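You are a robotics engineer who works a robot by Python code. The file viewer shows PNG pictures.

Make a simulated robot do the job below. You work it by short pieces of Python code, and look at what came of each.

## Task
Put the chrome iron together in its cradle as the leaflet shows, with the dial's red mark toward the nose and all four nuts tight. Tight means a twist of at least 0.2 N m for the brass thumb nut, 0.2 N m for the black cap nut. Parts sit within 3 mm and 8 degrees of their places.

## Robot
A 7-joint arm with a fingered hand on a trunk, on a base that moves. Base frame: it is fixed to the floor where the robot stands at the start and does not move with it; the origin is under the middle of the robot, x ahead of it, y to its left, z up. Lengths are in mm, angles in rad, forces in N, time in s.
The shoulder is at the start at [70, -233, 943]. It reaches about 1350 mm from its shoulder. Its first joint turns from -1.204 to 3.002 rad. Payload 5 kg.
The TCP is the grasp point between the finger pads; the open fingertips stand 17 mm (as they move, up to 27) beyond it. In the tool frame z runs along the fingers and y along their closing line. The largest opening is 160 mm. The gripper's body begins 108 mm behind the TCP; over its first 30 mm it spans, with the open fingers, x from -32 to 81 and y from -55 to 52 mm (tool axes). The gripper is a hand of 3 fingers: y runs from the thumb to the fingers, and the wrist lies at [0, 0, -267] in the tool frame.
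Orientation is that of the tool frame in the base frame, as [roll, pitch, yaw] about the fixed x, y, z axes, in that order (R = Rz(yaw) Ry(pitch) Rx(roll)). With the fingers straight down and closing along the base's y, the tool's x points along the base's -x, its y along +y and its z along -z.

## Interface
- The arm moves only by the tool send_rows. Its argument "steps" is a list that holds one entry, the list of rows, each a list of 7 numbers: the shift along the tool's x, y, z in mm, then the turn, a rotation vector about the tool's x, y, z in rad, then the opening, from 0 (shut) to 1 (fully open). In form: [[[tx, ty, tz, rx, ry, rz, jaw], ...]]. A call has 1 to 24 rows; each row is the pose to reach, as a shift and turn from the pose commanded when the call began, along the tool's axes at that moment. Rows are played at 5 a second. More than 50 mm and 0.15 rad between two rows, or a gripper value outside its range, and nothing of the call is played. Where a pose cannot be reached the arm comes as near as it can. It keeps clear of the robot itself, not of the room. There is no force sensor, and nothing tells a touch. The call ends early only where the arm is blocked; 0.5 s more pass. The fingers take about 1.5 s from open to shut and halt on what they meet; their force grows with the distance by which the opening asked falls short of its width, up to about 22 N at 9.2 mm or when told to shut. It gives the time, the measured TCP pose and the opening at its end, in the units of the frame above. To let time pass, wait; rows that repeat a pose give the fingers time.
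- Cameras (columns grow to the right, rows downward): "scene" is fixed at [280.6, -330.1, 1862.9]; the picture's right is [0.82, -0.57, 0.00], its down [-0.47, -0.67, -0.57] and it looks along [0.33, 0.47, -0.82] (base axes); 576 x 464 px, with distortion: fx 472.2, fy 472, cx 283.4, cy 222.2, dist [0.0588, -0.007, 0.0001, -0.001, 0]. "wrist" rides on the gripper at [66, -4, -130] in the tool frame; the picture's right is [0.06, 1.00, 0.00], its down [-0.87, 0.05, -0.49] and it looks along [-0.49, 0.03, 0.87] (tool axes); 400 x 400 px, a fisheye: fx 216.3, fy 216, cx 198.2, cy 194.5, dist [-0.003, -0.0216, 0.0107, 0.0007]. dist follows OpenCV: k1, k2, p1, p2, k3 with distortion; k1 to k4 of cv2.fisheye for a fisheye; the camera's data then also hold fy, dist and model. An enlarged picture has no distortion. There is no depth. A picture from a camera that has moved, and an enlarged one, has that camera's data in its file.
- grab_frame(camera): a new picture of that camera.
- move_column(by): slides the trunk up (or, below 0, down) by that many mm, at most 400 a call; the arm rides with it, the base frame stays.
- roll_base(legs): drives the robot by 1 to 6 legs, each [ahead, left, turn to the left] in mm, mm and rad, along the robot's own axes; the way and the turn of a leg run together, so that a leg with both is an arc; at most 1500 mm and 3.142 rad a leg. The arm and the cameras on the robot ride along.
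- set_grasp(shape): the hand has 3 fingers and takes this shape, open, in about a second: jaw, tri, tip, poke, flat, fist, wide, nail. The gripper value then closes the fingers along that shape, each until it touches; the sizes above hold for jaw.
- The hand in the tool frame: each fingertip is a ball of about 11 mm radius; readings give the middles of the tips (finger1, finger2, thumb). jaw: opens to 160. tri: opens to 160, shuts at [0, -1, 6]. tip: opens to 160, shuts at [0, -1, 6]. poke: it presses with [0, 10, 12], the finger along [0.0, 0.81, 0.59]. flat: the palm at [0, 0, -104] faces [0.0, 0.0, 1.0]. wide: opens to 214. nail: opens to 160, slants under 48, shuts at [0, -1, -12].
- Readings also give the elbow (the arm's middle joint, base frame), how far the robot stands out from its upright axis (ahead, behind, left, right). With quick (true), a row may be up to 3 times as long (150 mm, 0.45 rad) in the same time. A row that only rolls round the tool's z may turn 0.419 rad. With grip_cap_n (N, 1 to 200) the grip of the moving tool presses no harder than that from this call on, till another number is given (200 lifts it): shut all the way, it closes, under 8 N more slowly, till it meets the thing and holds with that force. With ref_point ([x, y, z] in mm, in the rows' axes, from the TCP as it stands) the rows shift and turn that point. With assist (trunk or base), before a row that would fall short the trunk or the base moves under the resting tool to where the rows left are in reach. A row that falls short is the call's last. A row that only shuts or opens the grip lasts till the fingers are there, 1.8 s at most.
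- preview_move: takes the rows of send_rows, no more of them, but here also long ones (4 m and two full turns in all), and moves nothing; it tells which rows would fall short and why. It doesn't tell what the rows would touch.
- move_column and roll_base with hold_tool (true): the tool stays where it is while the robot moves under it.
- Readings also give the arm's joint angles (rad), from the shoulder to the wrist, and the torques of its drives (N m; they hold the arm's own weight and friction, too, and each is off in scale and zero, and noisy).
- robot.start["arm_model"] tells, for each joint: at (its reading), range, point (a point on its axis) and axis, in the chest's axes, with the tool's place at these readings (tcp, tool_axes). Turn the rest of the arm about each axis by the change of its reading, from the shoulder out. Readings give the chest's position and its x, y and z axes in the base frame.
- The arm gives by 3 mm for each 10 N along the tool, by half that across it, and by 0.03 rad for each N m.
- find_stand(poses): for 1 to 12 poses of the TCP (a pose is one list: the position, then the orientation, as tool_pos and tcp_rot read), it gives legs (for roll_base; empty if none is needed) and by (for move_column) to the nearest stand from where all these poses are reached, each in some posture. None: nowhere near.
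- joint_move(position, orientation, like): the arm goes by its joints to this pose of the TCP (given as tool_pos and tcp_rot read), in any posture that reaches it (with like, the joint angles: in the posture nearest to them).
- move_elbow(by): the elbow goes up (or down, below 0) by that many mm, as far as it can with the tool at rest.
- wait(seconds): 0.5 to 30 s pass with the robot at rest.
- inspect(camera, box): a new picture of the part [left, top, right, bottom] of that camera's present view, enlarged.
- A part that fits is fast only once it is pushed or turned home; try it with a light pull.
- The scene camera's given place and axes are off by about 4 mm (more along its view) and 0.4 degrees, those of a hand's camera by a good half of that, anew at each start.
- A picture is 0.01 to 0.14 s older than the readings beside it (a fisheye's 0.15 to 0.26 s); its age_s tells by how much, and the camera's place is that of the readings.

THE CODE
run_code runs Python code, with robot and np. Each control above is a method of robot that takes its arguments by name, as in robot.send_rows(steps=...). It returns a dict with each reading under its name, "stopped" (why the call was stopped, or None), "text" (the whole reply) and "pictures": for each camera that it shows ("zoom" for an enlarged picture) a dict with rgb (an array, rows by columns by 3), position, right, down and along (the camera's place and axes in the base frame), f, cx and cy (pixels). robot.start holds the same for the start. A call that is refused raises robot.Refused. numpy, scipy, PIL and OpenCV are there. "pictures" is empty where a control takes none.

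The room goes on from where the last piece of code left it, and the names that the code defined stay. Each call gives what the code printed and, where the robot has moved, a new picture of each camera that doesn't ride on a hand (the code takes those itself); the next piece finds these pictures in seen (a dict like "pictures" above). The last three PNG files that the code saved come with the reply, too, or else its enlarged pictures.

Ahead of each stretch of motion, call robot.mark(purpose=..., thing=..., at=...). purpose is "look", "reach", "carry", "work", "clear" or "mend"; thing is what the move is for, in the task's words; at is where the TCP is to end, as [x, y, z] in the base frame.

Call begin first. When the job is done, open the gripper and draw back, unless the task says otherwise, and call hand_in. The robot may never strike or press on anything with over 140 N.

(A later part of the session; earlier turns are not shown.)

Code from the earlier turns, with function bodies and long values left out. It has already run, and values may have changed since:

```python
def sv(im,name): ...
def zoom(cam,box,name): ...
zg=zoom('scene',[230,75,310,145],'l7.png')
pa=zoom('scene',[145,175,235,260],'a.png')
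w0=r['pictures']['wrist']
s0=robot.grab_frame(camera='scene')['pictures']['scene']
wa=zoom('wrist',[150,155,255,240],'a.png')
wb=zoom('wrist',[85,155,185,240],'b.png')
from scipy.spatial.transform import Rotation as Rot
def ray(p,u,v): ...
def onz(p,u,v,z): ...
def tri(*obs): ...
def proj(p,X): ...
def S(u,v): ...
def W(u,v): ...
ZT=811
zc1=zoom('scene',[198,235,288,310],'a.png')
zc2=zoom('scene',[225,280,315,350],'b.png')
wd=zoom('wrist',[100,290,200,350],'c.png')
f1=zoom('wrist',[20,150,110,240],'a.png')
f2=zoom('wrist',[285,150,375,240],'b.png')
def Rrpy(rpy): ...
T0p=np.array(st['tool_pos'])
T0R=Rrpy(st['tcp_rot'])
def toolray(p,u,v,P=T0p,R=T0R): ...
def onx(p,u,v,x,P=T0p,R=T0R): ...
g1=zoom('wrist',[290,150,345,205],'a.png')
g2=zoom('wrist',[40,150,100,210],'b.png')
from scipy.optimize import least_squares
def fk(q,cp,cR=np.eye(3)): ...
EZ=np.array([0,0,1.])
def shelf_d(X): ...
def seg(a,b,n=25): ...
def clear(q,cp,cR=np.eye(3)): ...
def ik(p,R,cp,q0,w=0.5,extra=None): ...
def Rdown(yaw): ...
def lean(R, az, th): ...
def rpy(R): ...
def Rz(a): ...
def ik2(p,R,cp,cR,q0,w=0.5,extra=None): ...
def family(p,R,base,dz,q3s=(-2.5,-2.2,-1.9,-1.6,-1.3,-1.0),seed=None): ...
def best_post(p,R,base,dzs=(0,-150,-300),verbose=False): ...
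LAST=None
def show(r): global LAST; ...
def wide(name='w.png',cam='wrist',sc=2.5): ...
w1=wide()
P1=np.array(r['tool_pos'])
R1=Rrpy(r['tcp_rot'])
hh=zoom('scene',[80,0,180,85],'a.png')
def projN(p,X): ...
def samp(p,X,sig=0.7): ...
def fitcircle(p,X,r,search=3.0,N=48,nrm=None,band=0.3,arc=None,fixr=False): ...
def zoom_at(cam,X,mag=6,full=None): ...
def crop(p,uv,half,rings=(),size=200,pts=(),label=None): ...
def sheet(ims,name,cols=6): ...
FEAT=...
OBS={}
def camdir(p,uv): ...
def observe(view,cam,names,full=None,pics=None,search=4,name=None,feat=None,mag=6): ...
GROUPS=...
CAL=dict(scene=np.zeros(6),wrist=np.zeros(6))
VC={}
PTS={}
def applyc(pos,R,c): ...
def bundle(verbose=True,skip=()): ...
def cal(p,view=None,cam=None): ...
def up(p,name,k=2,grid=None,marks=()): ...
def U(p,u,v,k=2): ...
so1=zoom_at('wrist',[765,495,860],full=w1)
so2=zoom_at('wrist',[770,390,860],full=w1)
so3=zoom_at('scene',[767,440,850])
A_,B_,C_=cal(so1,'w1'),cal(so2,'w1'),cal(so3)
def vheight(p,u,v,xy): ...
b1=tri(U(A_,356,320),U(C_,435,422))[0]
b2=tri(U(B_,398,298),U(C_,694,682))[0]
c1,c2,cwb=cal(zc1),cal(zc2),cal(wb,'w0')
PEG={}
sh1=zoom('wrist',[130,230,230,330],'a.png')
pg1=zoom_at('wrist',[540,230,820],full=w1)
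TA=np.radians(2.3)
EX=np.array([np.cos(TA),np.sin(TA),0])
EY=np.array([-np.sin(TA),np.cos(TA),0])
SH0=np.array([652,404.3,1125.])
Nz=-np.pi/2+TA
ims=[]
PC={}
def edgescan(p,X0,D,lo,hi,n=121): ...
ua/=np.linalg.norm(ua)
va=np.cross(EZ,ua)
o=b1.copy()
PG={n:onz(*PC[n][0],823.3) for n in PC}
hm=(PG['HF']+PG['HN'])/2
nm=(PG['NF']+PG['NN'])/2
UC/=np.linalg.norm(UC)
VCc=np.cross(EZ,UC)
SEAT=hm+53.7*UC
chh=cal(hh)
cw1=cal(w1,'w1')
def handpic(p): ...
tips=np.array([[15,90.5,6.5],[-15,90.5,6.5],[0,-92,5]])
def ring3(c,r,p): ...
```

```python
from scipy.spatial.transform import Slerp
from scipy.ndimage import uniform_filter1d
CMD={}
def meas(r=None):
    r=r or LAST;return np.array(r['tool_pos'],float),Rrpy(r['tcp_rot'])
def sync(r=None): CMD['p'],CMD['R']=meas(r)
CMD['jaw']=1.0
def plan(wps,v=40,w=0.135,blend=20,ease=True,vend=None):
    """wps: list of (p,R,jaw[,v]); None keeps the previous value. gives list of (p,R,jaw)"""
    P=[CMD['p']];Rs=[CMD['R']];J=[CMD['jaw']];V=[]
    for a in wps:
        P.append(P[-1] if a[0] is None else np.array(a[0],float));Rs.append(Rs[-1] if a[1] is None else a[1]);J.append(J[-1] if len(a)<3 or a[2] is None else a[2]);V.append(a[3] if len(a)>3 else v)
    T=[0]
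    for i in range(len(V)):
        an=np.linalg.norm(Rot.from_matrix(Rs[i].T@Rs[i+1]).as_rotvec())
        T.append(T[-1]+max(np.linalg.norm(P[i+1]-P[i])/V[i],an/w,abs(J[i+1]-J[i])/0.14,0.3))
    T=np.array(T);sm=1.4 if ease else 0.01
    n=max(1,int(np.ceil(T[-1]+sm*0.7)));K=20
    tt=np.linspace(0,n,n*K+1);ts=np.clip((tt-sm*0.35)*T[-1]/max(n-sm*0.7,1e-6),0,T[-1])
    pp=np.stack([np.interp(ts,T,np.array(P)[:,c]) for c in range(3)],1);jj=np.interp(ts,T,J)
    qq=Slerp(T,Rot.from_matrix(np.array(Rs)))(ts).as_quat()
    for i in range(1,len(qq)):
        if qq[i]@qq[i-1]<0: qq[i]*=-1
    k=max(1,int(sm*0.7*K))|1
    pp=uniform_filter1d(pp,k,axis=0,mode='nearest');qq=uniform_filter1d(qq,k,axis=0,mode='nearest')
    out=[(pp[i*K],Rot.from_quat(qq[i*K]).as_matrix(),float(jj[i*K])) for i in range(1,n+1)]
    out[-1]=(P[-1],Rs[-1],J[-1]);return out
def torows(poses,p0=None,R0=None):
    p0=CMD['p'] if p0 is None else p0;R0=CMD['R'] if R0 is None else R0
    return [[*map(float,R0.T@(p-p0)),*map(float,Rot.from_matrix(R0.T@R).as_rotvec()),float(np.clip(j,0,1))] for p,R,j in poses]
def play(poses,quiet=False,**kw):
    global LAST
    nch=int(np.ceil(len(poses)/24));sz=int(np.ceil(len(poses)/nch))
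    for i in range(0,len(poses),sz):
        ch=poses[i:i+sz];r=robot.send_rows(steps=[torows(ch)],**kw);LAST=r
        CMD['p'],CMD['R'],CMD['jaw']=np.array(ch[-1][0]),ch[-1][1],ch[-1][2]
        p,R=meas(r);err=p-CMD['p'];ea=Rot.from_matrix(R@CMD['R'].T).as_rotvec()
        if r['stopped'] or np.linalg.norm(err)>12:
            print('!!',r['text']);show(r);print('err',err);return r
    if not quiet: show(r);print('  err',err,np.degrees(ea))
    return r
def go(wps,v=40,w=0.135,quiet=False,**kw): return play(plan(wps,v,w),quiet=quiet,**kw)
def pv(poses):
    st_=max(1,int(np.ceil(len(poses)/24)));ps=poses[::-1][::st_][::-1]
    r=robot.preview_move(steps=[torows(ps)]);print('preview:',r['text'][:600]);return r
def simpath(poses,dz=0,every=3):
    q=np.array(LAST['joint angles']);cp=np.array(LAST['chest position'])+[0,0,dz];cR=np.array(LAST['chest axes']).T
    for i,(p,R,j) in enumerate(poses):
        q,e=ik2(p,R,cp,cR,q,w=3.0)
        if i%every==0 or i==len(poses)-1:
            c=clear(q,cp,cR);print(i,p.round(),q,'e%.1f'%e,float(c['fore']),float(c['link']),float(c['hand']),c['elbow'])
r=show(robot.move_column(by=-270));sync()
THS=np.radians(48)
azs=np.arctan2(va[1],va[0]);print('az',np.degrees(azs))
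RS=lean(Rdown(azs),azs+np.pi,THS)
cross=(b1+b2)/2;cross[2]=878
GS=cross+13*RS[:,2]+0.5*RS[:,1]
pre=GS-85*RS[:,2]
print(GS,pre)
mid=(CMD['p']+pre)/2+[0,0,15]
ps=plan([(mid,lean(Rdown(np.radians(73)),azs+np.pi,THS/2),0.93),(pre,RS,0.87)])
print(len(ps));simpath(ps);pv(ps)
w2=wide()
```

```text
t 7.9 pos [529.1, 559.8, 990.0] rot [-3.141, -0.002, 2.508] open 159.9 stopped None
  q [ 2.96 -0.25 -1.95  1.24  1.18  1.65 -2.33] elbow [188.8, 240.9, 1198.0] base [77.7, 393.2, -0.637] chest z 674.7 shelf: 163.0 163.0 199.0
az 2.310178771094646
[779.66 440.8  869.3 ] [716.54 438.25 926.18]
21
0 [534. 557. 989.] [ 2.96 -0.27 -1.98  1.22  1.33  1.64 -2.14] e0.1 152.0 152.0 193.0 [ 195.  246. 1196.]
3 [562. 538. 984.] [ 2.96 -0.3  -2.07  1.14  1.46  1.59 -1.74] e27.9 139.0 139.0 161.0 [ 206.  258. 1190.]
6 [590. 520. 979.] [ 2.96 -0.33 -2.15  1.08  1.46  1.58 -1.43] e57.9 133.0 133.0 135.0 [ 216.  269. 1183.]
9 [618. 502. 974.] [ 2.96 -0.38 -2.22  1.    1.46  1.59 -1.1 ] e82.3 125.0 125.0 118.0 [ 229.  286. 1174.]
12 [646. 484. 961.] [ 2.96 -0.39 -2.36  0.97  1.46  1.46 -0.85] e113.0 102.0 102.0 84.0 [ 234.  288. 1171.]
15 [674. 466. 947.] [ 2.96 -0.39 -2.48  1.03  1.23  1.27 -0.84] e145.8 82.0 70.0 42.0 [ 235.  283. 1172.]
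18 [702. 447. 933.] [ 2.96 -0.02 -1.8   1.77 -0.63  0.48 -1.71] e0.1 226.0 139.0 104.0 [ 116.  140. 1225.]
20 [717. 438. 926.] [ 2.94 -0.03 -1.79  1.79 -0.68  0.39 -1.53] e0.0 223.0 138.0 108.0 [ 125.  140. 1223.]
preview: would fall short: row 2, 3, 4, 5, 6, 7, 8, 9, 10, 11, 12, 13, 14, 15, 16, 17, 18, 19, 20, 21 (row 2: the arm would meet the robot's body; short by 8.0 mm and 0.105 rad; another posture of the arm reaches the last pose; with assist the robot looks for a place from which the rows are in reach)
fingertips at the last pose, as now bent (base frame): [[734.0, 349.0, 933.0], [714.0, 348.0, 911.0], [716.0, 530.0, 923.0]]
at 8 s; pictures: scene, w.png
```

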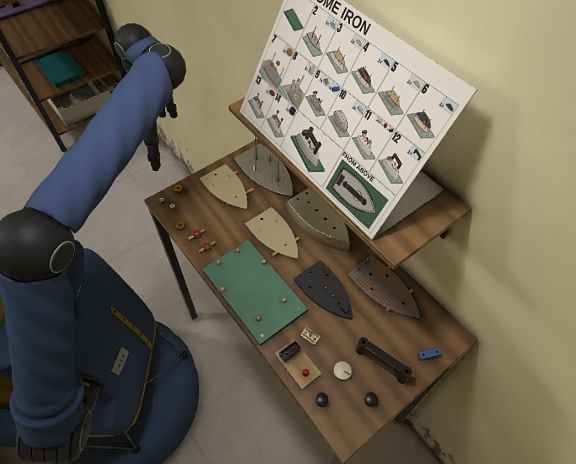

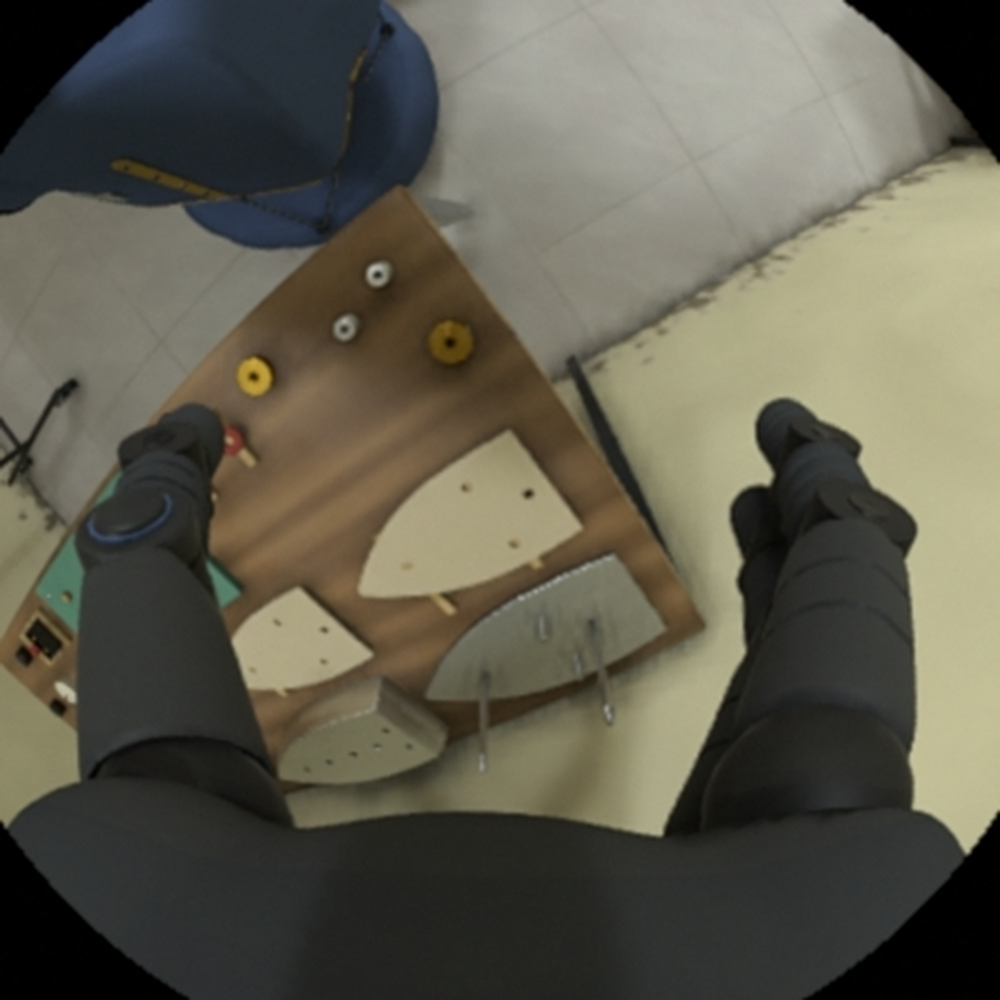

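```python
for n in PTS: FEAT[n]=(PTS[n].copy(),FEAT[n][1])
observe('w2','wrist',['nutA','nutB','mA1','mA2','mA3','mA4','mB1','mB2','mB3','mB4','cv1','cv2','cv3','cv4','cv5','cv6','scrN'],full=w2,name='a.png',search=4)
def bundle(verbose=True,skip=()):
    views=[v for v in OBS if v not in skip];wv=[v for v in views if OBS[v]['cam']=='wrist']
    names=sorted({n for v in views for n in OBS[v]['f']})
    ix={n:i for i,n in enumerate(names)}
    x0=np.r_[CAL['scene'],CAL['wrist'],np.concatenate([VC.get(v,np.zeros(6)) for v in wv]),np.concatenate([PTS.get(n,np.array(FEAT[n][0],float)) for n in names])]
    def unpack(x): return x[:6],x[6:12],{v:x[12+6*i:18+6*i] for i,v in enumerate(wv)},x[12+6*len(wv):].reshape(-1,3)
    def res(x,det=False):
        cs,cw,vc,X=unpack(x);out=[];D={}
        for v in views:
            o=OBS[v]
            pos,R=applyc(o['pos'],o['R'],cs) if o['cam']=='scene' else applyc(*applyc(o['pos'],o['R'],vc[v]),cw)
            ns=list(o['f']);Y=(X[[ix[n] for n in ns]]-pos)@R
            m=np.array([o['f'][n][0] for n in ns]);f=np.array([o['f'][n][1] for n in ns])
            e=(Y[:,:2]/Y[:,2:]-m)*f[:,None]/(1+(m**2).sum(1))[:,None]**.5
            out.append(e.ravel()/(0.3 if o['cam']=='scene' else 0.4));D[v]=dict(zip(ns,np.linalg.norm(e,axis=1)))
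        out+= [cs/np.array([6,6,6,.008,.008,.008]),cw/np.array([2,2,2.5,.003,.003,.003])]
        for v in wv:
            if v=='w0':
                R=OBS[v]['R'];out.append(np.r_[R@vc[v][:3]/[10,10,.6],R@vc[v][3:]/[.0015,.0015,.02]])
            else: out.append(vc[v]/np.array([.6,.6,.6,.0015,.0015,.0015]))
        for g in GROUPS:
            g=[n for n in g if n in ix]
            if len(g)>1: z=X[[ix[n] for n in g],2];out.append((z-z.mean())/0.08)
        out.append(((X-np.array([FEAT[n][0] for n in names]))/30).ravel())
        return D if det else np.concatenate(out)
    s=least_squares(res,x0,loss='soft_l1',f_scale=2.5,x_scale='jac')
    cs,cw,vc,X=unpack(s.x);CAL['scene'],CAL['wrist']=cs,cw;VC.update(vc);PTS.update(dict(zip(names,X)))
    for n in names: FEAT[n]=(PTS[n].copy(),FEAT[n][1])
    if verbose:
        print('scene',cs[:3],np.degrees(cs[3:]),'wrist',cw[:3],np.degrees(cw[3:]))
        for v,d in res(s.x,True).items():
            print(v,'rms px %.2f'%np.sqrt(np.mean(np.square(list(d.values())))),'worst',[(n,round(float(d[n]),1)) for n in sorted(d,key=d.get)[-3:]],(str(vc[v][:3])+str(np.degrees(vc[v][3:]))) if v in vc else '')
        cov=np.linalg.inv(s.jac.T@s.jac);sd=np.sqrt(np.diag(cov));print('sd wrist',sd[6:9],np.degrees(sd[9:12]),'sd pt',sd[-3:])
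bundle()
for n in ('mA1','mA4','nutA','scrN','scrF','pp1'): print(n,PTS[n])
def chest(): return np.array(LAST['chest position']),np.array(LAST['chest axes']).T
def here(p,R,q3s=(-2.5,-2.3,-2.1,-1.9,-1.7,-1.5,-1.3),dz=0,seed=None):
    cp,cR=chest();cp=cp+[0,0,dz];q=np.array([2.5,0.2,-2.3,1.7,-.5,0.8,0]) if seed is None else np.array(seed);out=[]
    for q3 in q3s:
        best=None
        for q7 in (q[6],-2.5,2.5):
            qq=q.copy();qq[6]=q7;qq[2]=q3
            s,e=ik2(np.array(p,float),R,cp,cR,qq,w=0.01,extra=lambda q,P:[300*(q[2]-q3)])
            if best is None or e<best[1]: best=(s,e)
            if e<0.5: break
        s,e=best
        if e<1:
            q=s;c=clear(s,cp,cR);out.append(s);print('   ',s,'shelf',float(c['fore']),float(c['link']),float(c['hand']),'elb',c['elbow'])
    return out
sol=here(pre,RS)
def jpath(q1,n=9):
    q0=np.array(LAST['joint angles']);cp,cR=chest()
    for s in np.linspace(0,1,n):
        q=q0+(q1-q0)*s;p,R,P,A=fk(q,cp,cR);c=clear(q,cp,cR)
        print('%.2f'%s,p.round(),'z',R[:,2],float(c['fore']),float(c['link']),float(c['hand']),'tips',(p+R@[0,-92,6]).round(),(p+R@[0,91,6]).round())
jpath(sol[1])
```

```text
scene [-10.88   9.48   3.62] [0.29 0.58 0.19] wrist [ 0.18  2.43 -1.17] [ 0.51  0.48 -0.04]
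S rms px 0.25 worst [('cv6', 0.4), ('cv3', 0.5), ('mB1', 0.6)] 
w0 rms px 0.35 worst [('cv4', 0.5), ('nutA', 0.5), ('pp3', 0.6)] [ 0.52 -0.64 -0.55][-0.2  -0.14  0.24]
w1 rms px 0.63 worst [('nutB', 1.1), ('mA4', 1.2), ('nutA', 1.2)] [ 1.41 -1.11 -0.48][ 0.04 -0.01 -0.27]
w2 rms px 3.25 worst [('cv6', 3.7), ('mB4', 7.3), ('mB1', 7.4)] [-1.39  1.33  0.59][0.44 0.11 0.23]
sd wrist [1.86 2.11 2.25] [0.12 0.12 0.15] sd pt [2.31 2.08 2.76]
mA1 [637.28 518.28 807.04]
mA4 [641.65 412.54 806.98]
nutA [523.91 533.13 810.21]
scrN [474.33  33.75 809.11]
scrF [583.97  38.24 809.11]
pp1 [666.86  99.56 804.29]
    [ 2.86 -0.02 -1.7   1.78 -0.8   0.35 -1.58] shelf 222.0 138.0 108.0 elb [ 155.  111. 1213.]
    [ 2.68 -0.02 -1.5   1.75 -1.07  0.25 -1.68] shelf 219.0 137.0 108.0 elb [ 225.   60. 1179.]
    [ 2.51 -0.06 -1.3   1.72 -1.32  0.13 -1.76] shelf 213.0 137.0 108.0 elb [ 298.   29. 1131.]
0.00 [527. 560. 992.] z [ 0.  0. -1.] 163.0 163.0 199.0 tips [473. 486. 985.] [581. 633. 986.]
0.12 [522. 609. 981.] z [-0.08  0.19 -0.98] 154.0 154.0 203.0 tips [447. 557. 971.] [596. 663. 979.]
0.25 [537. 648. 976.] z [-0.08  0.37 -0.93] 150.0 150.0 190.0 tips [448. 624. 967.] [624. 676. 973.]
0.38 [567. 670. 969.] z [ 0.    0.49 -0.87] 151.0 151.0 170.0 tips [475. 676. 966.] [658. 670. 962.]
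0.50 [607. 670. 959.] z [ 0.14  0.54 -0.83] 158.0 146.0 150.0 tips [522. 705. 960.] [693. 641. 948.]
0.62 [649. 644. 945.] z [ 0.31  0.52 -0.8 ] 168.0 134.0 134.0 tips [580. 704. 950.] [722. 590. 931.]
0.75 [685. 594. 931.] z [ 0.48  0.41 -0.77] 182.0 125.0 123.0 tips [637. 673. 936.] [738. 521. 918.]
0.88 [709. 523. 923.] z [ 0.63  0.24 -0.73] 199.0 125.0 113.0 tips [685. 612. 924.] [740. 438. 913.]
1.00 [717. 438. 926.] z [ 0.74  0.03 -0.67] 219.0 137.0 108.0 tips [717. 530. 922.] [725. 348. 922.]
at 8 s; pictures: a.png
```

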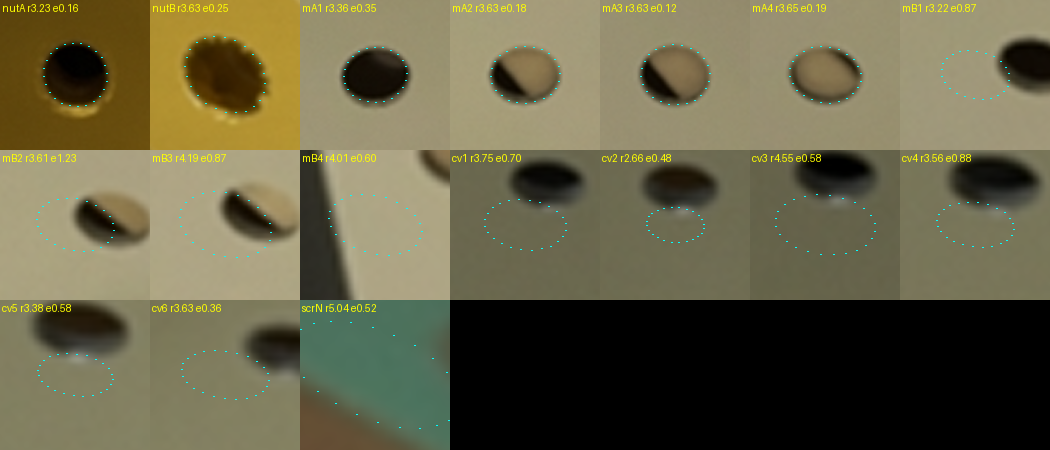

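```python
for n in list(OBS['w2']['f']):
    if n[:2] in('mB','cv','sc'): del OBS['w2']['f'][n]
bundle()
def observe(view,cam,names,full=None,search=4,name=None,mag=6,maxres=0.36,store=True):
    ims=[];full=full or s0;fc=cal(full,view);out={}
    for n in names:
        X,r=FEAT[n][:2]
        u,v=proj(fc,X)
        if cam=='wrist' and np.hypot(u-198,v-194)>205: continue
        z=zoom_at(cam,X,mag=mag,full=fc);zc=cal(z,view)
        f=fitcircle(zc,X,r,search=search)
        ok=f['res']<maxres and abs(f['r']-r)<max(0.6,0.08*r)
        if ok:
            out[n]=(zc,*f['uv'])
            if store:
                o=OBS.setdefault(view,dict(cam=cam,pos=zc['raw'][0],R=zc['raw'][1],f={}))
                o['f'][n]=(camdir(z,f['uv']),z['f'])
        mmpp=np.linalg.norm(np.array(X)-z['position'])/z['f']*max(1,1+np.sum(camdir(z,f['uv'])**2))**-.75
        ims.append(crop(z,f['uv'],max(r*2,8)/mmpp,[f['ring']],size=150,label='%s r%.2f e%.2f %s'%(n,f['r'],f['res'],'' if ok else 'BAD')))
    if name: sheet(ims,name,7)
    return out
_=observe('w2','wrist',['mB1','mB2','mB3','mB4','cv1','cv2','cv3','cv4','cv5','cv6','scrN'],full=w2,name='a.png',search=8,maxres=0.45)
bundle()
for n in ('mA1','mA4','nutA','scrN','scrF','pp1'): print(n,PTS[n])
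```

```text
scene [-3.86  6.18 -0.88] [0.08 0.44 0.22] wrist [ 0.9   0.13 -0.24] [ 0.04  0.14 -0.08]
S rms px 0.14 worst [('mA2', 0.3), ('mA1', 0.3), ('mA4', 0.4)] 
w0 rms px 0.16 worst [('mB4', 0.2), ('wash1', 0.3), ('wash2', 0.3)] [ 0.83 -0.37 -0.43][-0.02 -0.16  0.27]
w1 rms px 0.26 worst [('mA4', 0.3), ('mB2', 0.4), ('cv3', 0.5)] [ 0.58 -0.76 -0.  ][ 0.06  0.18 -0.27]
w2 rms px 0.39 worst [('mA3', 0.1), ('mA1', 0.6), ('mA4', 0.7)] [-0.49  0.64  0.16][-0.03 -0.11  0.21]
sd wrist [1.88 1.84 2.19] [0.1  0.11 0.14] sd pt [2.1  1.99 2.56]
scene [-3.33  6.64 -0.98] [0.08 0.42 0.17] wrist [ 0.75  0.53 -0.05] [ 0.11  0.12 -0.08]
S rms px 0.14 worst [('mA4', 0.3), ('nutB', 0.3), ('mA1', 0.3)] 
w0 rms px 0.16 worst [('pp3', 0.2), ('wash1', 0.3), ('wash2', 0.3)] [ 0.49 -0.75 -0.72][-0.04 -0.13  0.21]
w1 rms px 0.28 worst [('mB2', 0.3), ('mA2', 0.5), ('cv3', 0.6)] [ 0.61 -0.95 -0.06][ 0.03  0.18 -0.33]
w2 rms px 0.25 worst [('cv2', 0.4), ('nutB', 0.4), ('mA1', 0.5)] [-0.54  0.83  0.28][ 0.04 -0.12  0.25]
sd wrist [1.87 1.85 2.18] [0.09 0.11 0.14] sd pt [2.09 1.96 2.55]
mA1 [638.68 514.73 806.87]
mA4 [643.28 408.55 806.9 ]
nutA [525.17 530.11 809.63]
scrN [476.45  28.97 809.45]
scrF [586.29  33.53 809.45]
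pp1 [668.97  94.89 805.01]
at 8 s; pictures: a.png
```

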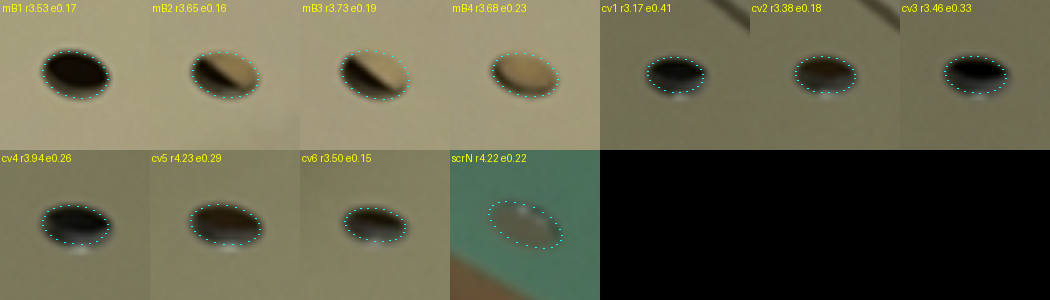

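```python
P2,R2=meas()
for w,P,R in ((w0,T0p,T0R),(w1,P1,R1),(w2,P2,R2)):
    Rc=np.stack([w['right'],w['down'],w['along']],1)
    print(R.T@(w['position']-P),np.degrees(Rot.from_matrix(R.T@Rc).as_rotvec()),w['position'],np.degrees(Rot.from_matrix(Rc).as_euler('xyz')))
for v,w in (('w1',w1),('w2',w2)):
    c=cal(w,v);Rc=np.stack([c['right'],c['down'],c['along']],1);print(v,c['position'],np.degrees(Rot.from_matrix(Rc).as_euler('xyz')))
for i in range(3):
    w=robot.grab_frame(camera='wrist')['pictures']['wrist'];print(w['position'],w['right']*100)
print(LAST['text'])
```

```text
[  67.16   -4.67 -129.06] [-23.68 -22.04  84.39] [ 200.4  395.6 1388.7] [150.7   -0.05  93.61]
[  66.66   -3.34 -130.24] [-23.53 -22.06  84.32] [ 473.4  594.4 1390. ] [150.88  -0.12  57.33]
[  65.38   -5.85 -128.67] [-23.66 -22.08  84.25] [ 473.2  593.7 1118.8] [150.67  -0.04  57.41]
w1 [ 473.78  595.78 1389.89] [151.02  -0.19  57.83]
w2 [ 474.41  593.17 1119.26] [150.82  -0.12  57.26]
[ 473.2  593.7 1118.8] [53.87 84.25  0.06]
[ 473.2  593.7 1118.8] [53.87 84.25  0.06]
[ 473.2  593.7 1118.8] [53.87 84.25  0.06]
clock: 7.9
tool_pos: [529.1, 559.8, 990.0]
tcp_rot: [-3.141, -0.002, 2.508]
opening: 159.9
shape: jaw
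fingertips: [[15.1, 89.4, 5.8], [-14.9, 91.0, 6.5], [0.1, -92.0, 4.8]]
joint angles: [2.962, -0.251, -1.946, 1.241, 1.182, 1.653, -2.325]
joint torques: [13.82, 29.8, 2.44, -17.75, -0.04, -0.02, -0.2]
elbow: [188.8, 240.9, 1198.0]
trunk travel left (down, up): [-63.0, 877.0]
robot x, y, heading: [77.7, 393.2, -0.637]
stands out: [402.0, 280.0, 502.0, 317.0]
chest position: [79.7, 394.5, 674.7]
chest axes: [[0.8063, -0.5915, -0.0017], [0.5915, 0.8063, -0.0002], [0.0015, -0.0009, 1.0]]
at 8 s; pictures: none, as the robot has not moved
```

```python
LOOSE={'w0':([10,10,.7],[.0015,.0015,.02]),'w1':([5,5,.7],[.0015,.0015,.02])}
def bundle(verbose=True,skip=(),last=4):
    views=[v for v in OBS if v not in skip and OBS[v]['f']];wv=[v for v in views if OBS[v]['cam']=='wrist']
    names=sorted({n for v in views for n in OBS[v]['f']})
    ix={n:i for i,n in enumerate(names)}
    x0=np.r_[CAL['scene'],CAL['wrist'],np.concatenate([VC.get(v,np.zeros(6)) for v in wv]),np.concatenate([PTS.get(n,np.array(FEAT[n][0],float)) for n in names])]
    X0=np.array([FEAT[n][0] for n in names]);pre_={}
    for v in views:
        o=OBS[v];ns=list(o['f']);m=np.array([o['f'][n][0] for n in ns]);f=np.array([o['f'][n][1] for n in ns])
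        pre_[v]=(ns,[ix[n] for n in ns],m,f[:,None]/(1+(m**2).sum(1))[:,None]**.5)
    gi=[[ix[n] for n in g if n in ix] for g in GROUPS]
    def unpack(x): return x[:6],x[6:12],{v:x[12+6*i:18+6*i] for i,v in enumerate(wv)},x[12+6*len(wv):].reshape(-1,3)
    def res(x,det=False):
        cs,cw,vc,X=unpack(x);out=[];D={}
        for v in views:
            o=OBS[v];ns,ii,m,f=pre_[v]
            pos,R=applyc(o['pos'],o['R'],cs) if o['cam']=='scene' else applyc(*applyc(o['pos'],o['R'],vc[v]),cw)
            Y=(X[ii]-pos)@R;e=(Y[:,:2]/Y[:,2:]-m)*f
            out.append(e.ravel()/(0.25 if o['cam']=='scene' else 0.45))
            if det: D[v]=dict(zip(ns,np.linalg.norm(e,axis=1)))
        out+= [cs/np.array([6,6,6,.008,.008,.008]),cw/np.array([2,2,2.5,.003,.003,.003])]
        for v in wv:
            if v in LOOSE:
                R=OBS[v]['R'];out.append(np.r_[R@vc[v][:3]/LOOSE[v][0],R@vc[v][3:]/LOOSE[v][1]])
            else: out.append(vc[v]/np.array([.7,.7,.7,.0015,.0015,.0015]))
        for g in gi:
            if len(g)>1: z=X[g,2];out.append((z-z.mean())/0.08)
        out.append(((X-X0)/30).ravel())
        return D if det else np.concatenate(out)
    s=least_squares(res,x0,loss='soft_l1',f_scale=2.5,x_scale='jac',max_nfev=25)
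    cs,cw,vc,X=unpack(s.x);CAL['scene'],CAL['wrist']=cs,cw;VC.update(vc);PTS.update(dict(zip(names,X)))
    for n in names: FEAT[n]=(PTS[n].copy(),FEAT[n][1])
    if verbose:
        print('scene',cs[:3],np.degrees(cs[3:]),'wrist',cw[:3],np.degrees(cw[3:]))
        D=res(s.x,True)
        for v in ['S']+wv[-last:]:
            d=D[v];print(v,len(d),'rms px %.2f'%np.sqrt(np.mean(np.square(list(d.values())))),'worst',[(n,round(float(d[n]),1)) for n in sorted(d,key=d.get)[-3:]],(str(vc[v][:3])+str(np.degrees(vc[v][3:]))) if v in vc else '')
        cov=np.linalg.inv(s.jac.T@s.jac);sd=np.sqrt(np.diag(cov));print('sd wrist',sd[6:9],np.degrees(sd[9:12]),'sd pt',sd[-3:])
bundle()
for n in ('mA1','mA4','nutA','scrN','scrF','pp1','cv1','el1'): print(n,PTS[n])
def update_sole():
    global b1,b2,ua,va,PG,UC,VCc,SEAT,ZC,ZT,SH0,TA,EX,EY,Nz
    A_,B_,C_=cal(so1,'w1'),cal(so2,'w1'),cal(so3)
    b1=tri(U(A_,356,320),U(C_,435,422))[0];b2=tri(U(B_,398,298),U(C_,694,682))[0]
    ua=b2-b1;ua[2]=0;print('rods',b1,b2,np.linalg.norm(ua));ua/=np.linalg.norm(ua);va=np.cross(EZ,ua)
    print('top',vheight(*U(A_,398,525),b1[:2]))
    zp=np.mean([tri((cal(PC[n][0][0]),*PC[n][0][1:]),(cal(PC[n][1][0],'w1'),*PC[n][1][1:]))[0][2] for n in ('HF','HN','SF')])
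    PG={n:onz(cal(PC[n][0][0]),*PC[n][0][1:],zp) for n in PC}
    hm=(PG['HF']+PG['HN'])/2;nm=(PG['NF']+PG['NN'])/2
    UC=nm-hm;UC[2]=0;UC/=np.linalg.norm(UC);VCc=np.cross(EZ,UC);ZC=PTS['scrF'][2]-0.3
    SEAT=hm+53.9*UC;SEAT[2]=ZC+8;ZT=PTS['pp1'][2]-8
    TA=np.arctan2(VCc[1],VCc[0]);EX=VCc;EY=-UC;Nz=TA-np.pi/2
    s_=tri((cal(zg),17,232),(cal(wd,'w0'),366,110))[0];SH0=s_-[0,0,3]
    print('peg z',zp,'cradle z',ZC,'table',ZT,'seat',SEAT,'deg',np.degrees(TA),'shelf',SH0)
update_sole()
```

```text
scene [-0.59  5.24 -1.74] [ 0.07  0.29 -0.01] wrist [ 0.44  0.15 -0.13] [ 0.04  0.06 -0.02]
S 28 rms px 0.10 worst [('mB2', 0.2), ('mA4', 0.2), ('mA1', 0.2)] 
w0 21 rms px 0.16 worst [('pp1', 0.2), ('wash1', 0.2), ('wash2', 0.3)] [ 0.79 -1.06 -1.03][-0.03 -0.01 -0.03]
w1 22 rms px 0.27 worst [('mB2', 0.4), ('mA2', 0.5), ('cv3', 0.6)] [ 1.2  -2.53 -0.78][-0.01  0.34 -0.59]
w2 17 rms px 0.28 worst [('nutB', 0.4), ('mA4', 0.4), ('mA1', 0.6)] [ 0.03  0.14 -0.12][0.06 0.03 0.01]
sd wrist [1.85 1.84 2.18] [0.1  0.1  0.14] sd pt [2.08 1.97 2.6 ]
mA1 [638.38 515.95 806.76]
mA4 [643.35 409.69 806.77]
nutA [524.69 530.95 809.45]
scrN [477.84  29.01 809.36]
scrF [587.8   34.   809.36]
pp1 [670.32  95.7  805.01]
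cv1 [768.6  288.35 835.2 ]
el1 [786.74   3.59 815.27]
rods [769.23 498.26 805.36] [774.   391.85 805.33] 106.52139836294701
top [769.15 498.02 907.22]
peg z 816.1331023277407 cradle z 809.0575090243515 table 797.0069374124263 seat [525.14 199.66 817.06] deg 2.6237127813816583 shelf [ 651.95  406.76 1121.03]
at 8 s; pictures: none, as the robot has not moved
```

```python
for n in ('el1','el2','el3','el4'):
    o=OBS['S'];pos,R=applyc(o['pos'],o['R'],CAL['scene']);d=R@np.r_[o['f'][n][0],1];PTS[n]=pos+d*(ZT+11-pos[2])/d[2];FEAT[n]=(PTS[n].copy(),3.8)
azs=np.arctan2(va[1],va[0])
RS=lean(Rdown(azs),azs+np.pi,THS)
cross=(b1+b2)/2;cross[2]=872
GS=cross+13*RS[:,2]+0.5*RS[:,1]
pre=GS-110*RS[:,2]
sol=here(pre,RS,q3s=(-1.7,-1.6,-1.5))
def jposes(q1,n,jaw=None,q0=None):
    q0=np.array(LAST['joint angles']) if q0 is None else q0;cp,cR=chest();out=[]
    p0,R0,_,_=fk(q0,cp,cR);dp=CMD['p']-p0;dR=Rot.from_matrix(CMD['R']@R0.T).as_rotvec()
    for i in range(1,n+1):
        s=i/n;p,R,_,_=fk(q0+(q1-q0)*s,cp,cR)
        out.append((p+dp*(1-s),Rot.from_rotvec(dR*(1-s)).as_matrix()@R,CMD['jaw'] if jaw is None else CMD['jaw']+(jaw-CMD['jaw'])*s))
    return out
wp=jposes(sol[1],10,0.88)
ps=plan(wp,v=42,w=0.14)
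print(len(ps),[p.round().tolist() for p,_,_ in ps[::3]])
_=pv(ps)
```

```text
[ 2.89 -0.   -1.7   1.79 -0.79  0.38 -1.56] shelf 240.0 153.0 109.0 elb [ 135.  114. 1218.]
    [ 2.81 -0.   -1.6   1.78 -0.92  0.34 -1.62] shelf 238.0 153.0 109.0 elb [ 169.   86. 1205.]
    [ 2.72 -0.   -1.5   1.77 -1.05  0.29 -1.66] shelf 237.0 153.0 109.0 elb [ 205.   63. 1188.]
20 [[527.0, 568.0, 988.0], [525.0, 615.0, 979.0], [545.0, 648.0, 972.0], [584.0, 656.0, 962.0], [632.0, 631.0, 948.0], [676.0, 565.0, 935.0], [698.0, 461.0, 935.0]]
preview: every row is in reach
fingertips at the last pose, as now bent (base frame): [[717.0, 352.0, 944.0], [697.0, 351.0, 922.0], [698.0, 533.0, 934.0]]
at 8 s; pictures: scene
```

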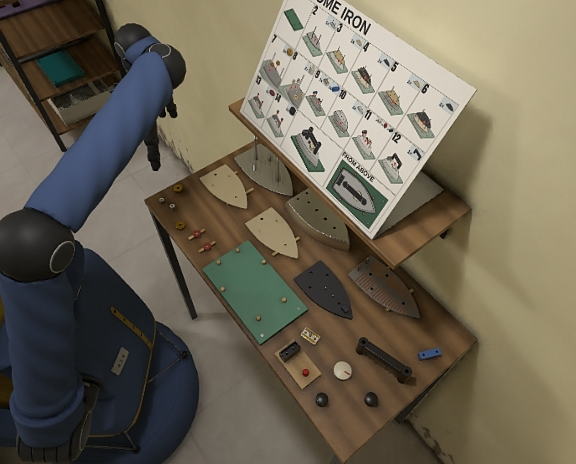

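```python
robot.mark(purpose='reach',thing='soleplate',at=GS.round().tolist())
r=play(ps)
print(r['fingertips'])
w3=wide()
```

```text
t 12.3 pos [701.5, 439.8, 937.1] rot [-3.131, -0.841, 0.046] open 140.5 stopped None
  q [ 2.7  -0.   -1.48  1.76 -1.07  0.28 -1.68] elbow [210.5, 54.5, 1185.3] base [77.7, 393.3, -0.637] chest z 672.8 shelf: 238.0 154.0 109.0
  err [ 1.88 -1.53  0.19] [ 0.41 -0.17  0.52]
[[15.5, 80.8, 5.7], [-15.3, 81.0, 5.8], [-0.8, -82.7, 5.0]]
at 12 s; pictures: scene, w.png
```

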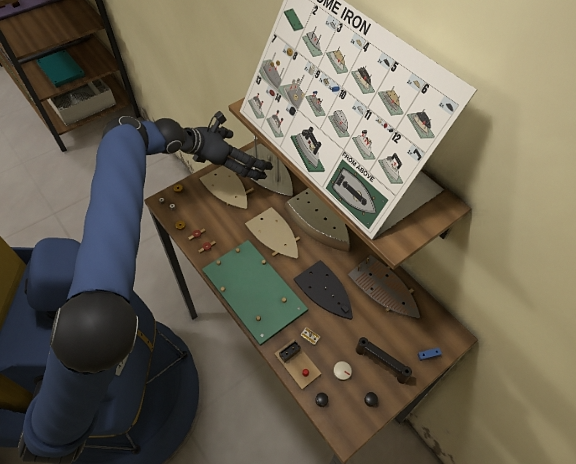

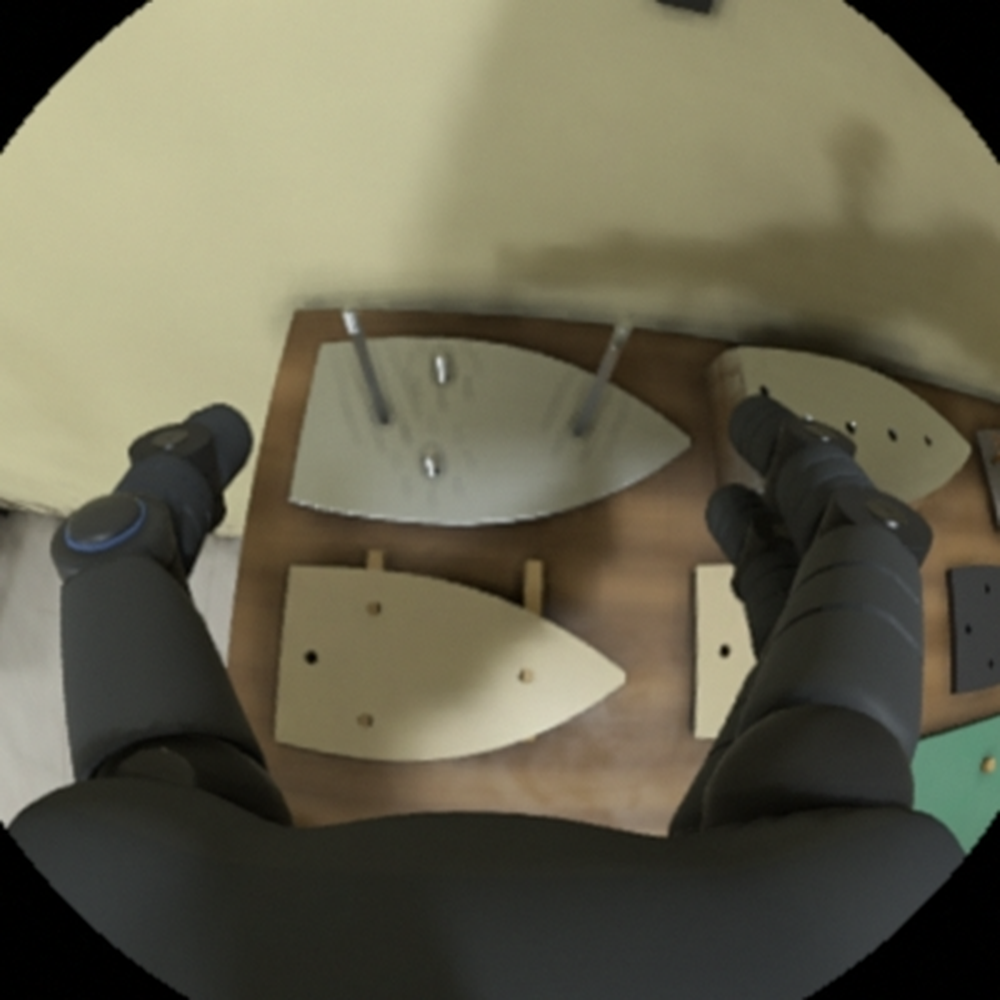

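```python
_=observe('w3','wrist',['mA1','mA2','mA3','mA4','mB1','cv4','cv5','cv6','pp1','pp2','pp3'],full=w3,name='a.png',search=4,maxres=0.5)
bundle();update_sole()
print(PTS['mA1'],PTS['mA4'])
cw3=cal(w3,'w3')
ra=cal(zoom_at('wrist',b1+[0,0,60],mag=4,full=cw3),'w3');rb=cal(zoom_at('wrist',b2+[0,0,60],mag=4,full=cw3),'w3')
up(ra,'b.png',marks=[b1+[0,0,h] for h in (0,30,60,101.5)]);up(rb,'c.png',marks=[b2+[0,0,h] for h in (0,30,60,101.5)])
```

```text
scene [-3.6   3.6  -0.78] [0.06 0.38 0.11] wrist [ 2.98 -0.36 -0.26] [ 0.   -0.01  0.03]
S 28 rms px 0.09 worst [('cv4', 0.2), ('mB2', 0.2), ('nutA', 0.2)] 
w0 21 rms px 0.16 worst [('pp1', 0.2), ('wash1', 0.3), ('wash2', 0.3)] [ 1.95 -0.2  -0.52][-0.02 -0.04  0.05]
w1 22 rms px 0.28 worst [('mB2', 0.4), ('mA2', 0.5), ('cv3', 0.6)] [ 1.45 -2.82 -0.92][-0.01  0.32 -0.5 ]
w2 17 rms px 0.31 worst [('nutA', 0.4), ('mA4', 0.4), ('mA1', 0.8)] [ 0.09  0.12 -0.33][0.06 0.02 0.09]
w3 10 rms px 0.17 worst [('cv4', 0.2), ('cv5', 0.2), ('mA1', 0.4)] [ 0.19 -0.03  0.18][-0.03 -0.04 -0.09]
sd wrist [0.7  0.64 2.15] [0.07 0.06 0.12] sd pt [1.09 0.79 2.24]
rods [769.82 499.88 805.79] [774.31 393.5  805.76] 106.48130125608212
top [769.75 499.68 907.47]
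peg z 816.5062083571623 cradle z 809.4683730096316 table 797.4878892866317 seat [525.05 202.06 817.47] deg 2.47170511927744 shelf [ 652.47  408.96 1121.12]
[639.14 517.92 807.14] [643.75 411.73 807.17]
at 12 s; pictures: a.png, b.png, c.png
```

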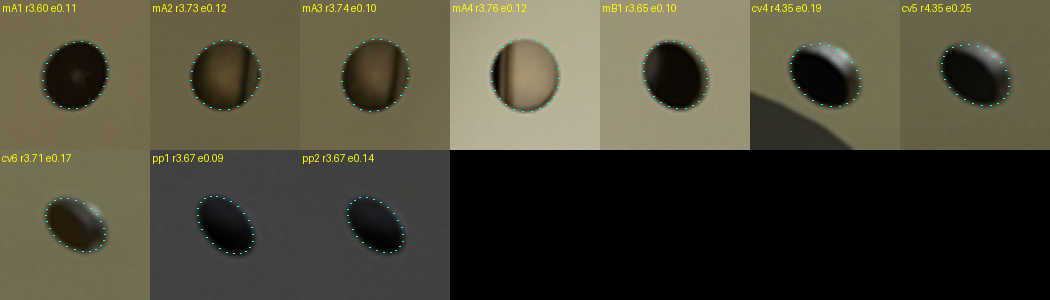

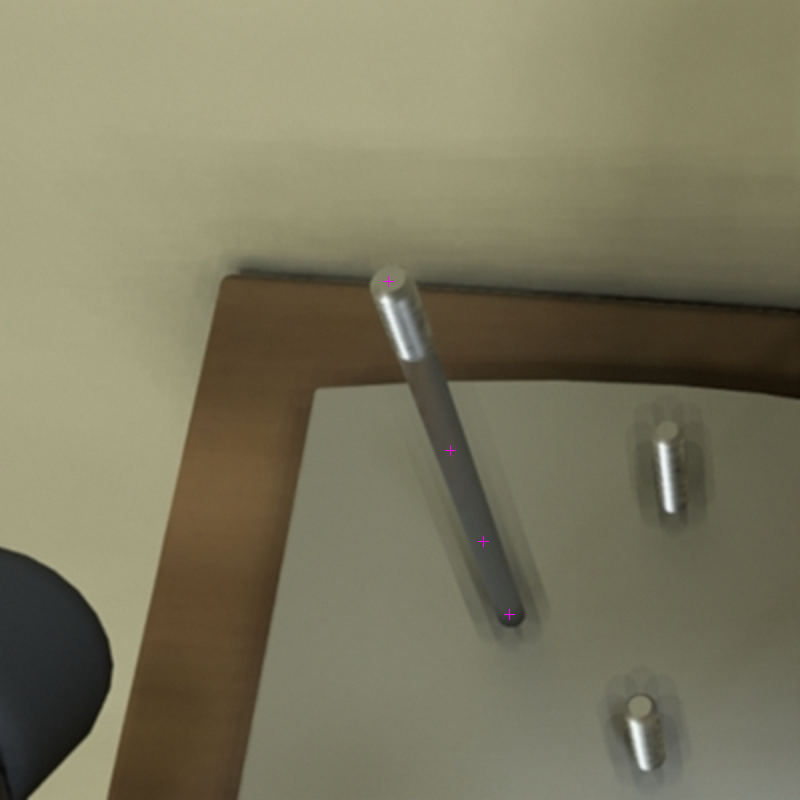

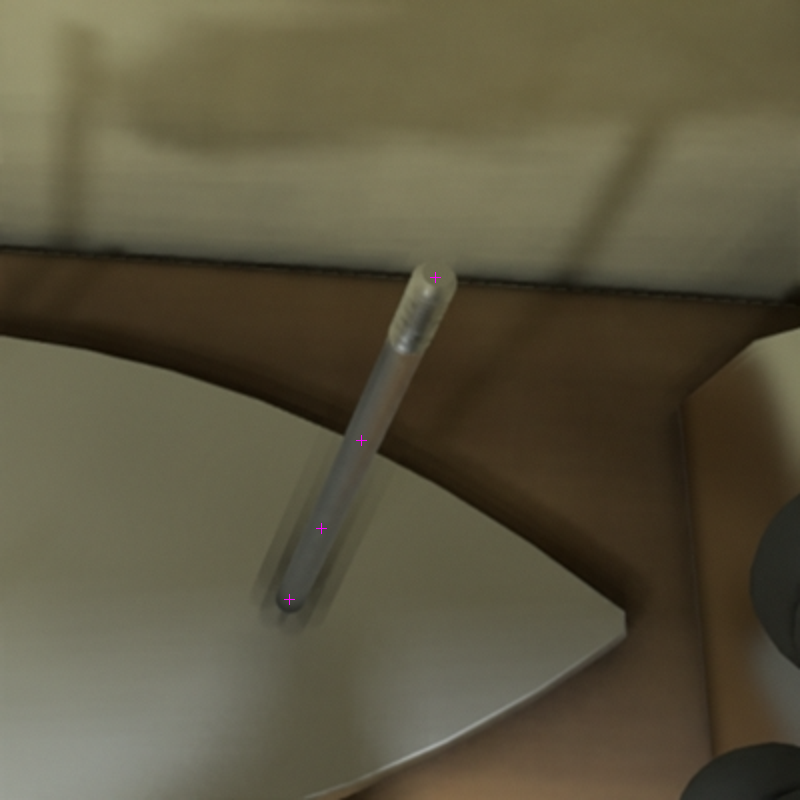

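```python
MOUNT=[]
def addmount(w,P,R):
    Rc=np.stack([w['right'],w['down'],w['along']],1);MOUNT.append(np.r_[R.T@(w['position']-P),Rot.from_matrix(R.T@Rc).as_rotvec()])
for w,P,R in ((w0,T0p,T0R),(w1,P1,R1),(w2,P2,R2),(w3,*meas())): addmount(w,P,R)
def mount():
    m=np.mean(MOUNT,0);t=np.clip(m[:3],[65.6,-4.4,-130.4],[66.4,-3.6,-129.6]);return t,Rot.from_rotvec(m[3:]).as_matrix()
def toolfrom(w,view):
    raw=(np.array(w['position'],float),np.stack([w['right'],w['down'],w['along']],1))
    pos,R=applyc(*raw,VC.get(view,np.zeros(6)));t,Rm=mount();Rt=R@Rm.T
    U_,_,Vt=np.linalg.svd(Rt);Rt=U_@Vt
    return pos-Rt@t,Rt
print(toolfrom(w3,'w3')[0],meas()[0])
CMD['p'],CMD['R']=toolfrom(w3,'w3')
azs=np.arctan2(va[1],va[0])
RS=lean(Rdown(azs),azs+np.pi,THS)
cross=(b1+b2)/2;cross[2]=872
GS=cross+11*RS[:,2]+0.7*RS[:,1]
print(GS)
r=go([(GS-40*RS[:,2],RS,0.86),(GS,RS,0.82,22)],v=35)
print(r['fingertips'])
w4=wide()
```

```text
[700.41 440.25 935.42] [701.5 439.8 937.1]
[780.26 446.34 864.64]
t 14.5 pos [776.3, 443.3, 863.8] rot [3.131, -0.84, 0.042] open 128.9 stopped None
  q [ 2.62 -0.11 -1.57  1.71 -1.03  0.16 -1.68] elbow [276.9, 85.1, 1154.4] base [77.7, 393.2, -0.637] chest z 672.8 shelf: 161.0 112.0 112.0
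  err [-3.96 -3.04 -0.84] [-0.4  -0.15 -0.46]
[[14.8, 76.2, 5.6], [-14.9, 75.7, 6.1], [0.3, -76.4, 5.4]]
at 14 s; pictures: scene, w.png
```

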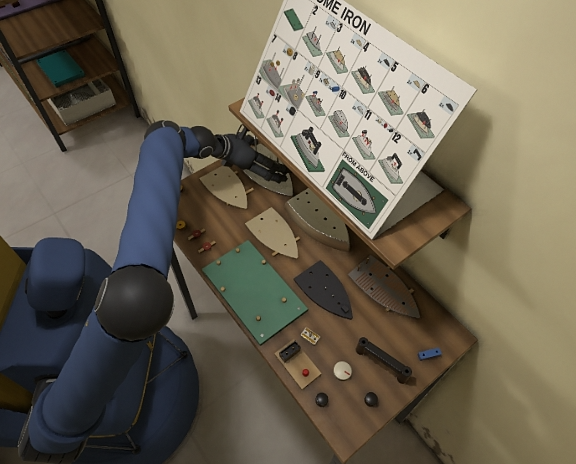

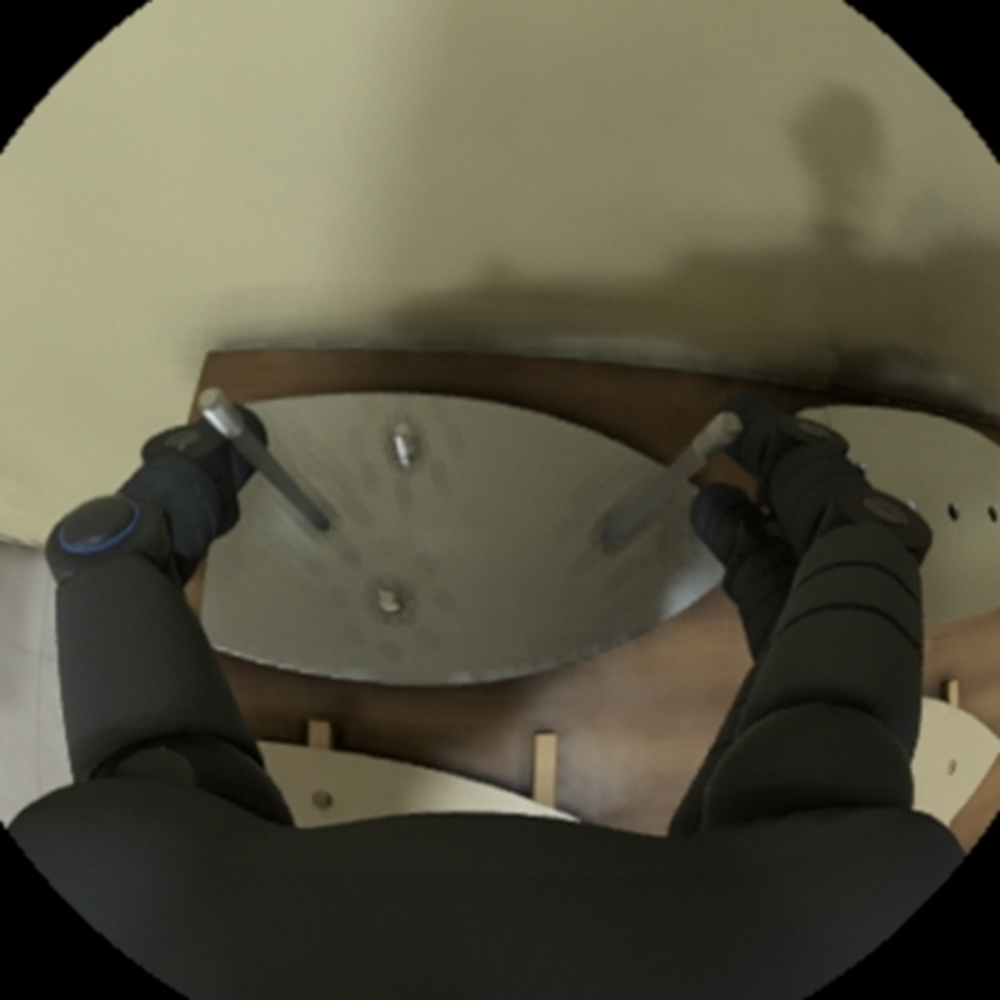

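```python
addmount(w4,*meas())
ob=observe('w4','wrist',['mA2','cv5','cv6','cv4','mB2'],full=w4,name='a.png',search=4,maxres=0.5)
bundle();update_sole()
pt,Rt=toolfrom(w4,'w4');print('tool',pt,np.degrees(Rot.from_matrix(Rt@RS.T).as_rotvec()))
cw4=cal(w4,'w4')
ra=cal(zoom_at('wrist',b1+[0,0,60],mag=3.5,full=cw4),'w4');rb=cal(zoom_at('wrist',b2+[0,0,60],mag=3.5,full=cw4),'w4')
up(ra,'b.png',marks=[b1+[0,0,h] for h in (0,30,60,101.5)]);up(rb,'c.png',marks=[b2+[0,0,h] for h in (0,30,60,101.5)])
for b in (b1,b2):
    a=Rt.T@(b-pt);d=Rt.T@EZ
    print([ (a+d*(x-a[0])/d[0]) for x in (-15,0,15)])
```

```text
scene [-2.74  1.89  2.54] [ 0.06  0.29 -0.01] wrist [ 2.88 -0.7  -0.34] [ 0.03  0.05 -0.06]
S 28 rms px 0.09 worst [('cv4', 0.2), ('mB2', 0.2), ('nutA', 0.2)] 
w1 22 rms px 0.28 worst [('mB2', 0.4), ('mA2', 0.5), ('cv3', 0.7)] [ 1.34 -2.83 -0.76][-0.01  0.33 -0.55]
w2 17 rms px 0.32 worst [('mA4', 0.4), ('nutA', 0.4), ('mA1', 0.8)] [ 0.06  0.2  -0.72][0.05 0.02 0.04]
w3 10 rms px 0.18 worst [('mA4', 0.2), ('cv5', 0.3), ('mA1', 0.4)] [-0.8   0.57 -0.28][-0.07 -0.15 -0.14]
w4 3 rms px 0.18 worst [('cv4', 0.2), ('mA2', 0.2), ('cv5', 0.2)] [ 1.13 -0.64  0.65][0.06 0.13 0.06]
sd wrist [0.66 0.6  2.15] [0.07 0.06 0.12] sd pt [1.06 0.75 2.14]
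rods [768.69 501.09 806.9 ] [773.45 395.01 806.87] 106.18945538768689
top [768.62 500.88 908.41]
peg z 817.6670536212346 cradle z 810.6338445932657 table 798.6192673815676 seat [525.38 203.28 818.63] deg 2.622631050224285 shelf [ 651.92  410.02 1121.48]
tool [776.82 443.18 862.41] [-0.45 -0.06 -0.54]
[array([-15.  , -58.26,   5.12]), array([  0.  , -58.1 ,  -8.37]), array([ 15.  , -57.94, -21.85])]
[array([-15.  ,  47.92,   6.82]), array([ 0.  , 48.07, -6.66]), array([ 15.  ,  48.23, -20.15])]
at 14 s; pictures: a.png, b.png, c.png
```

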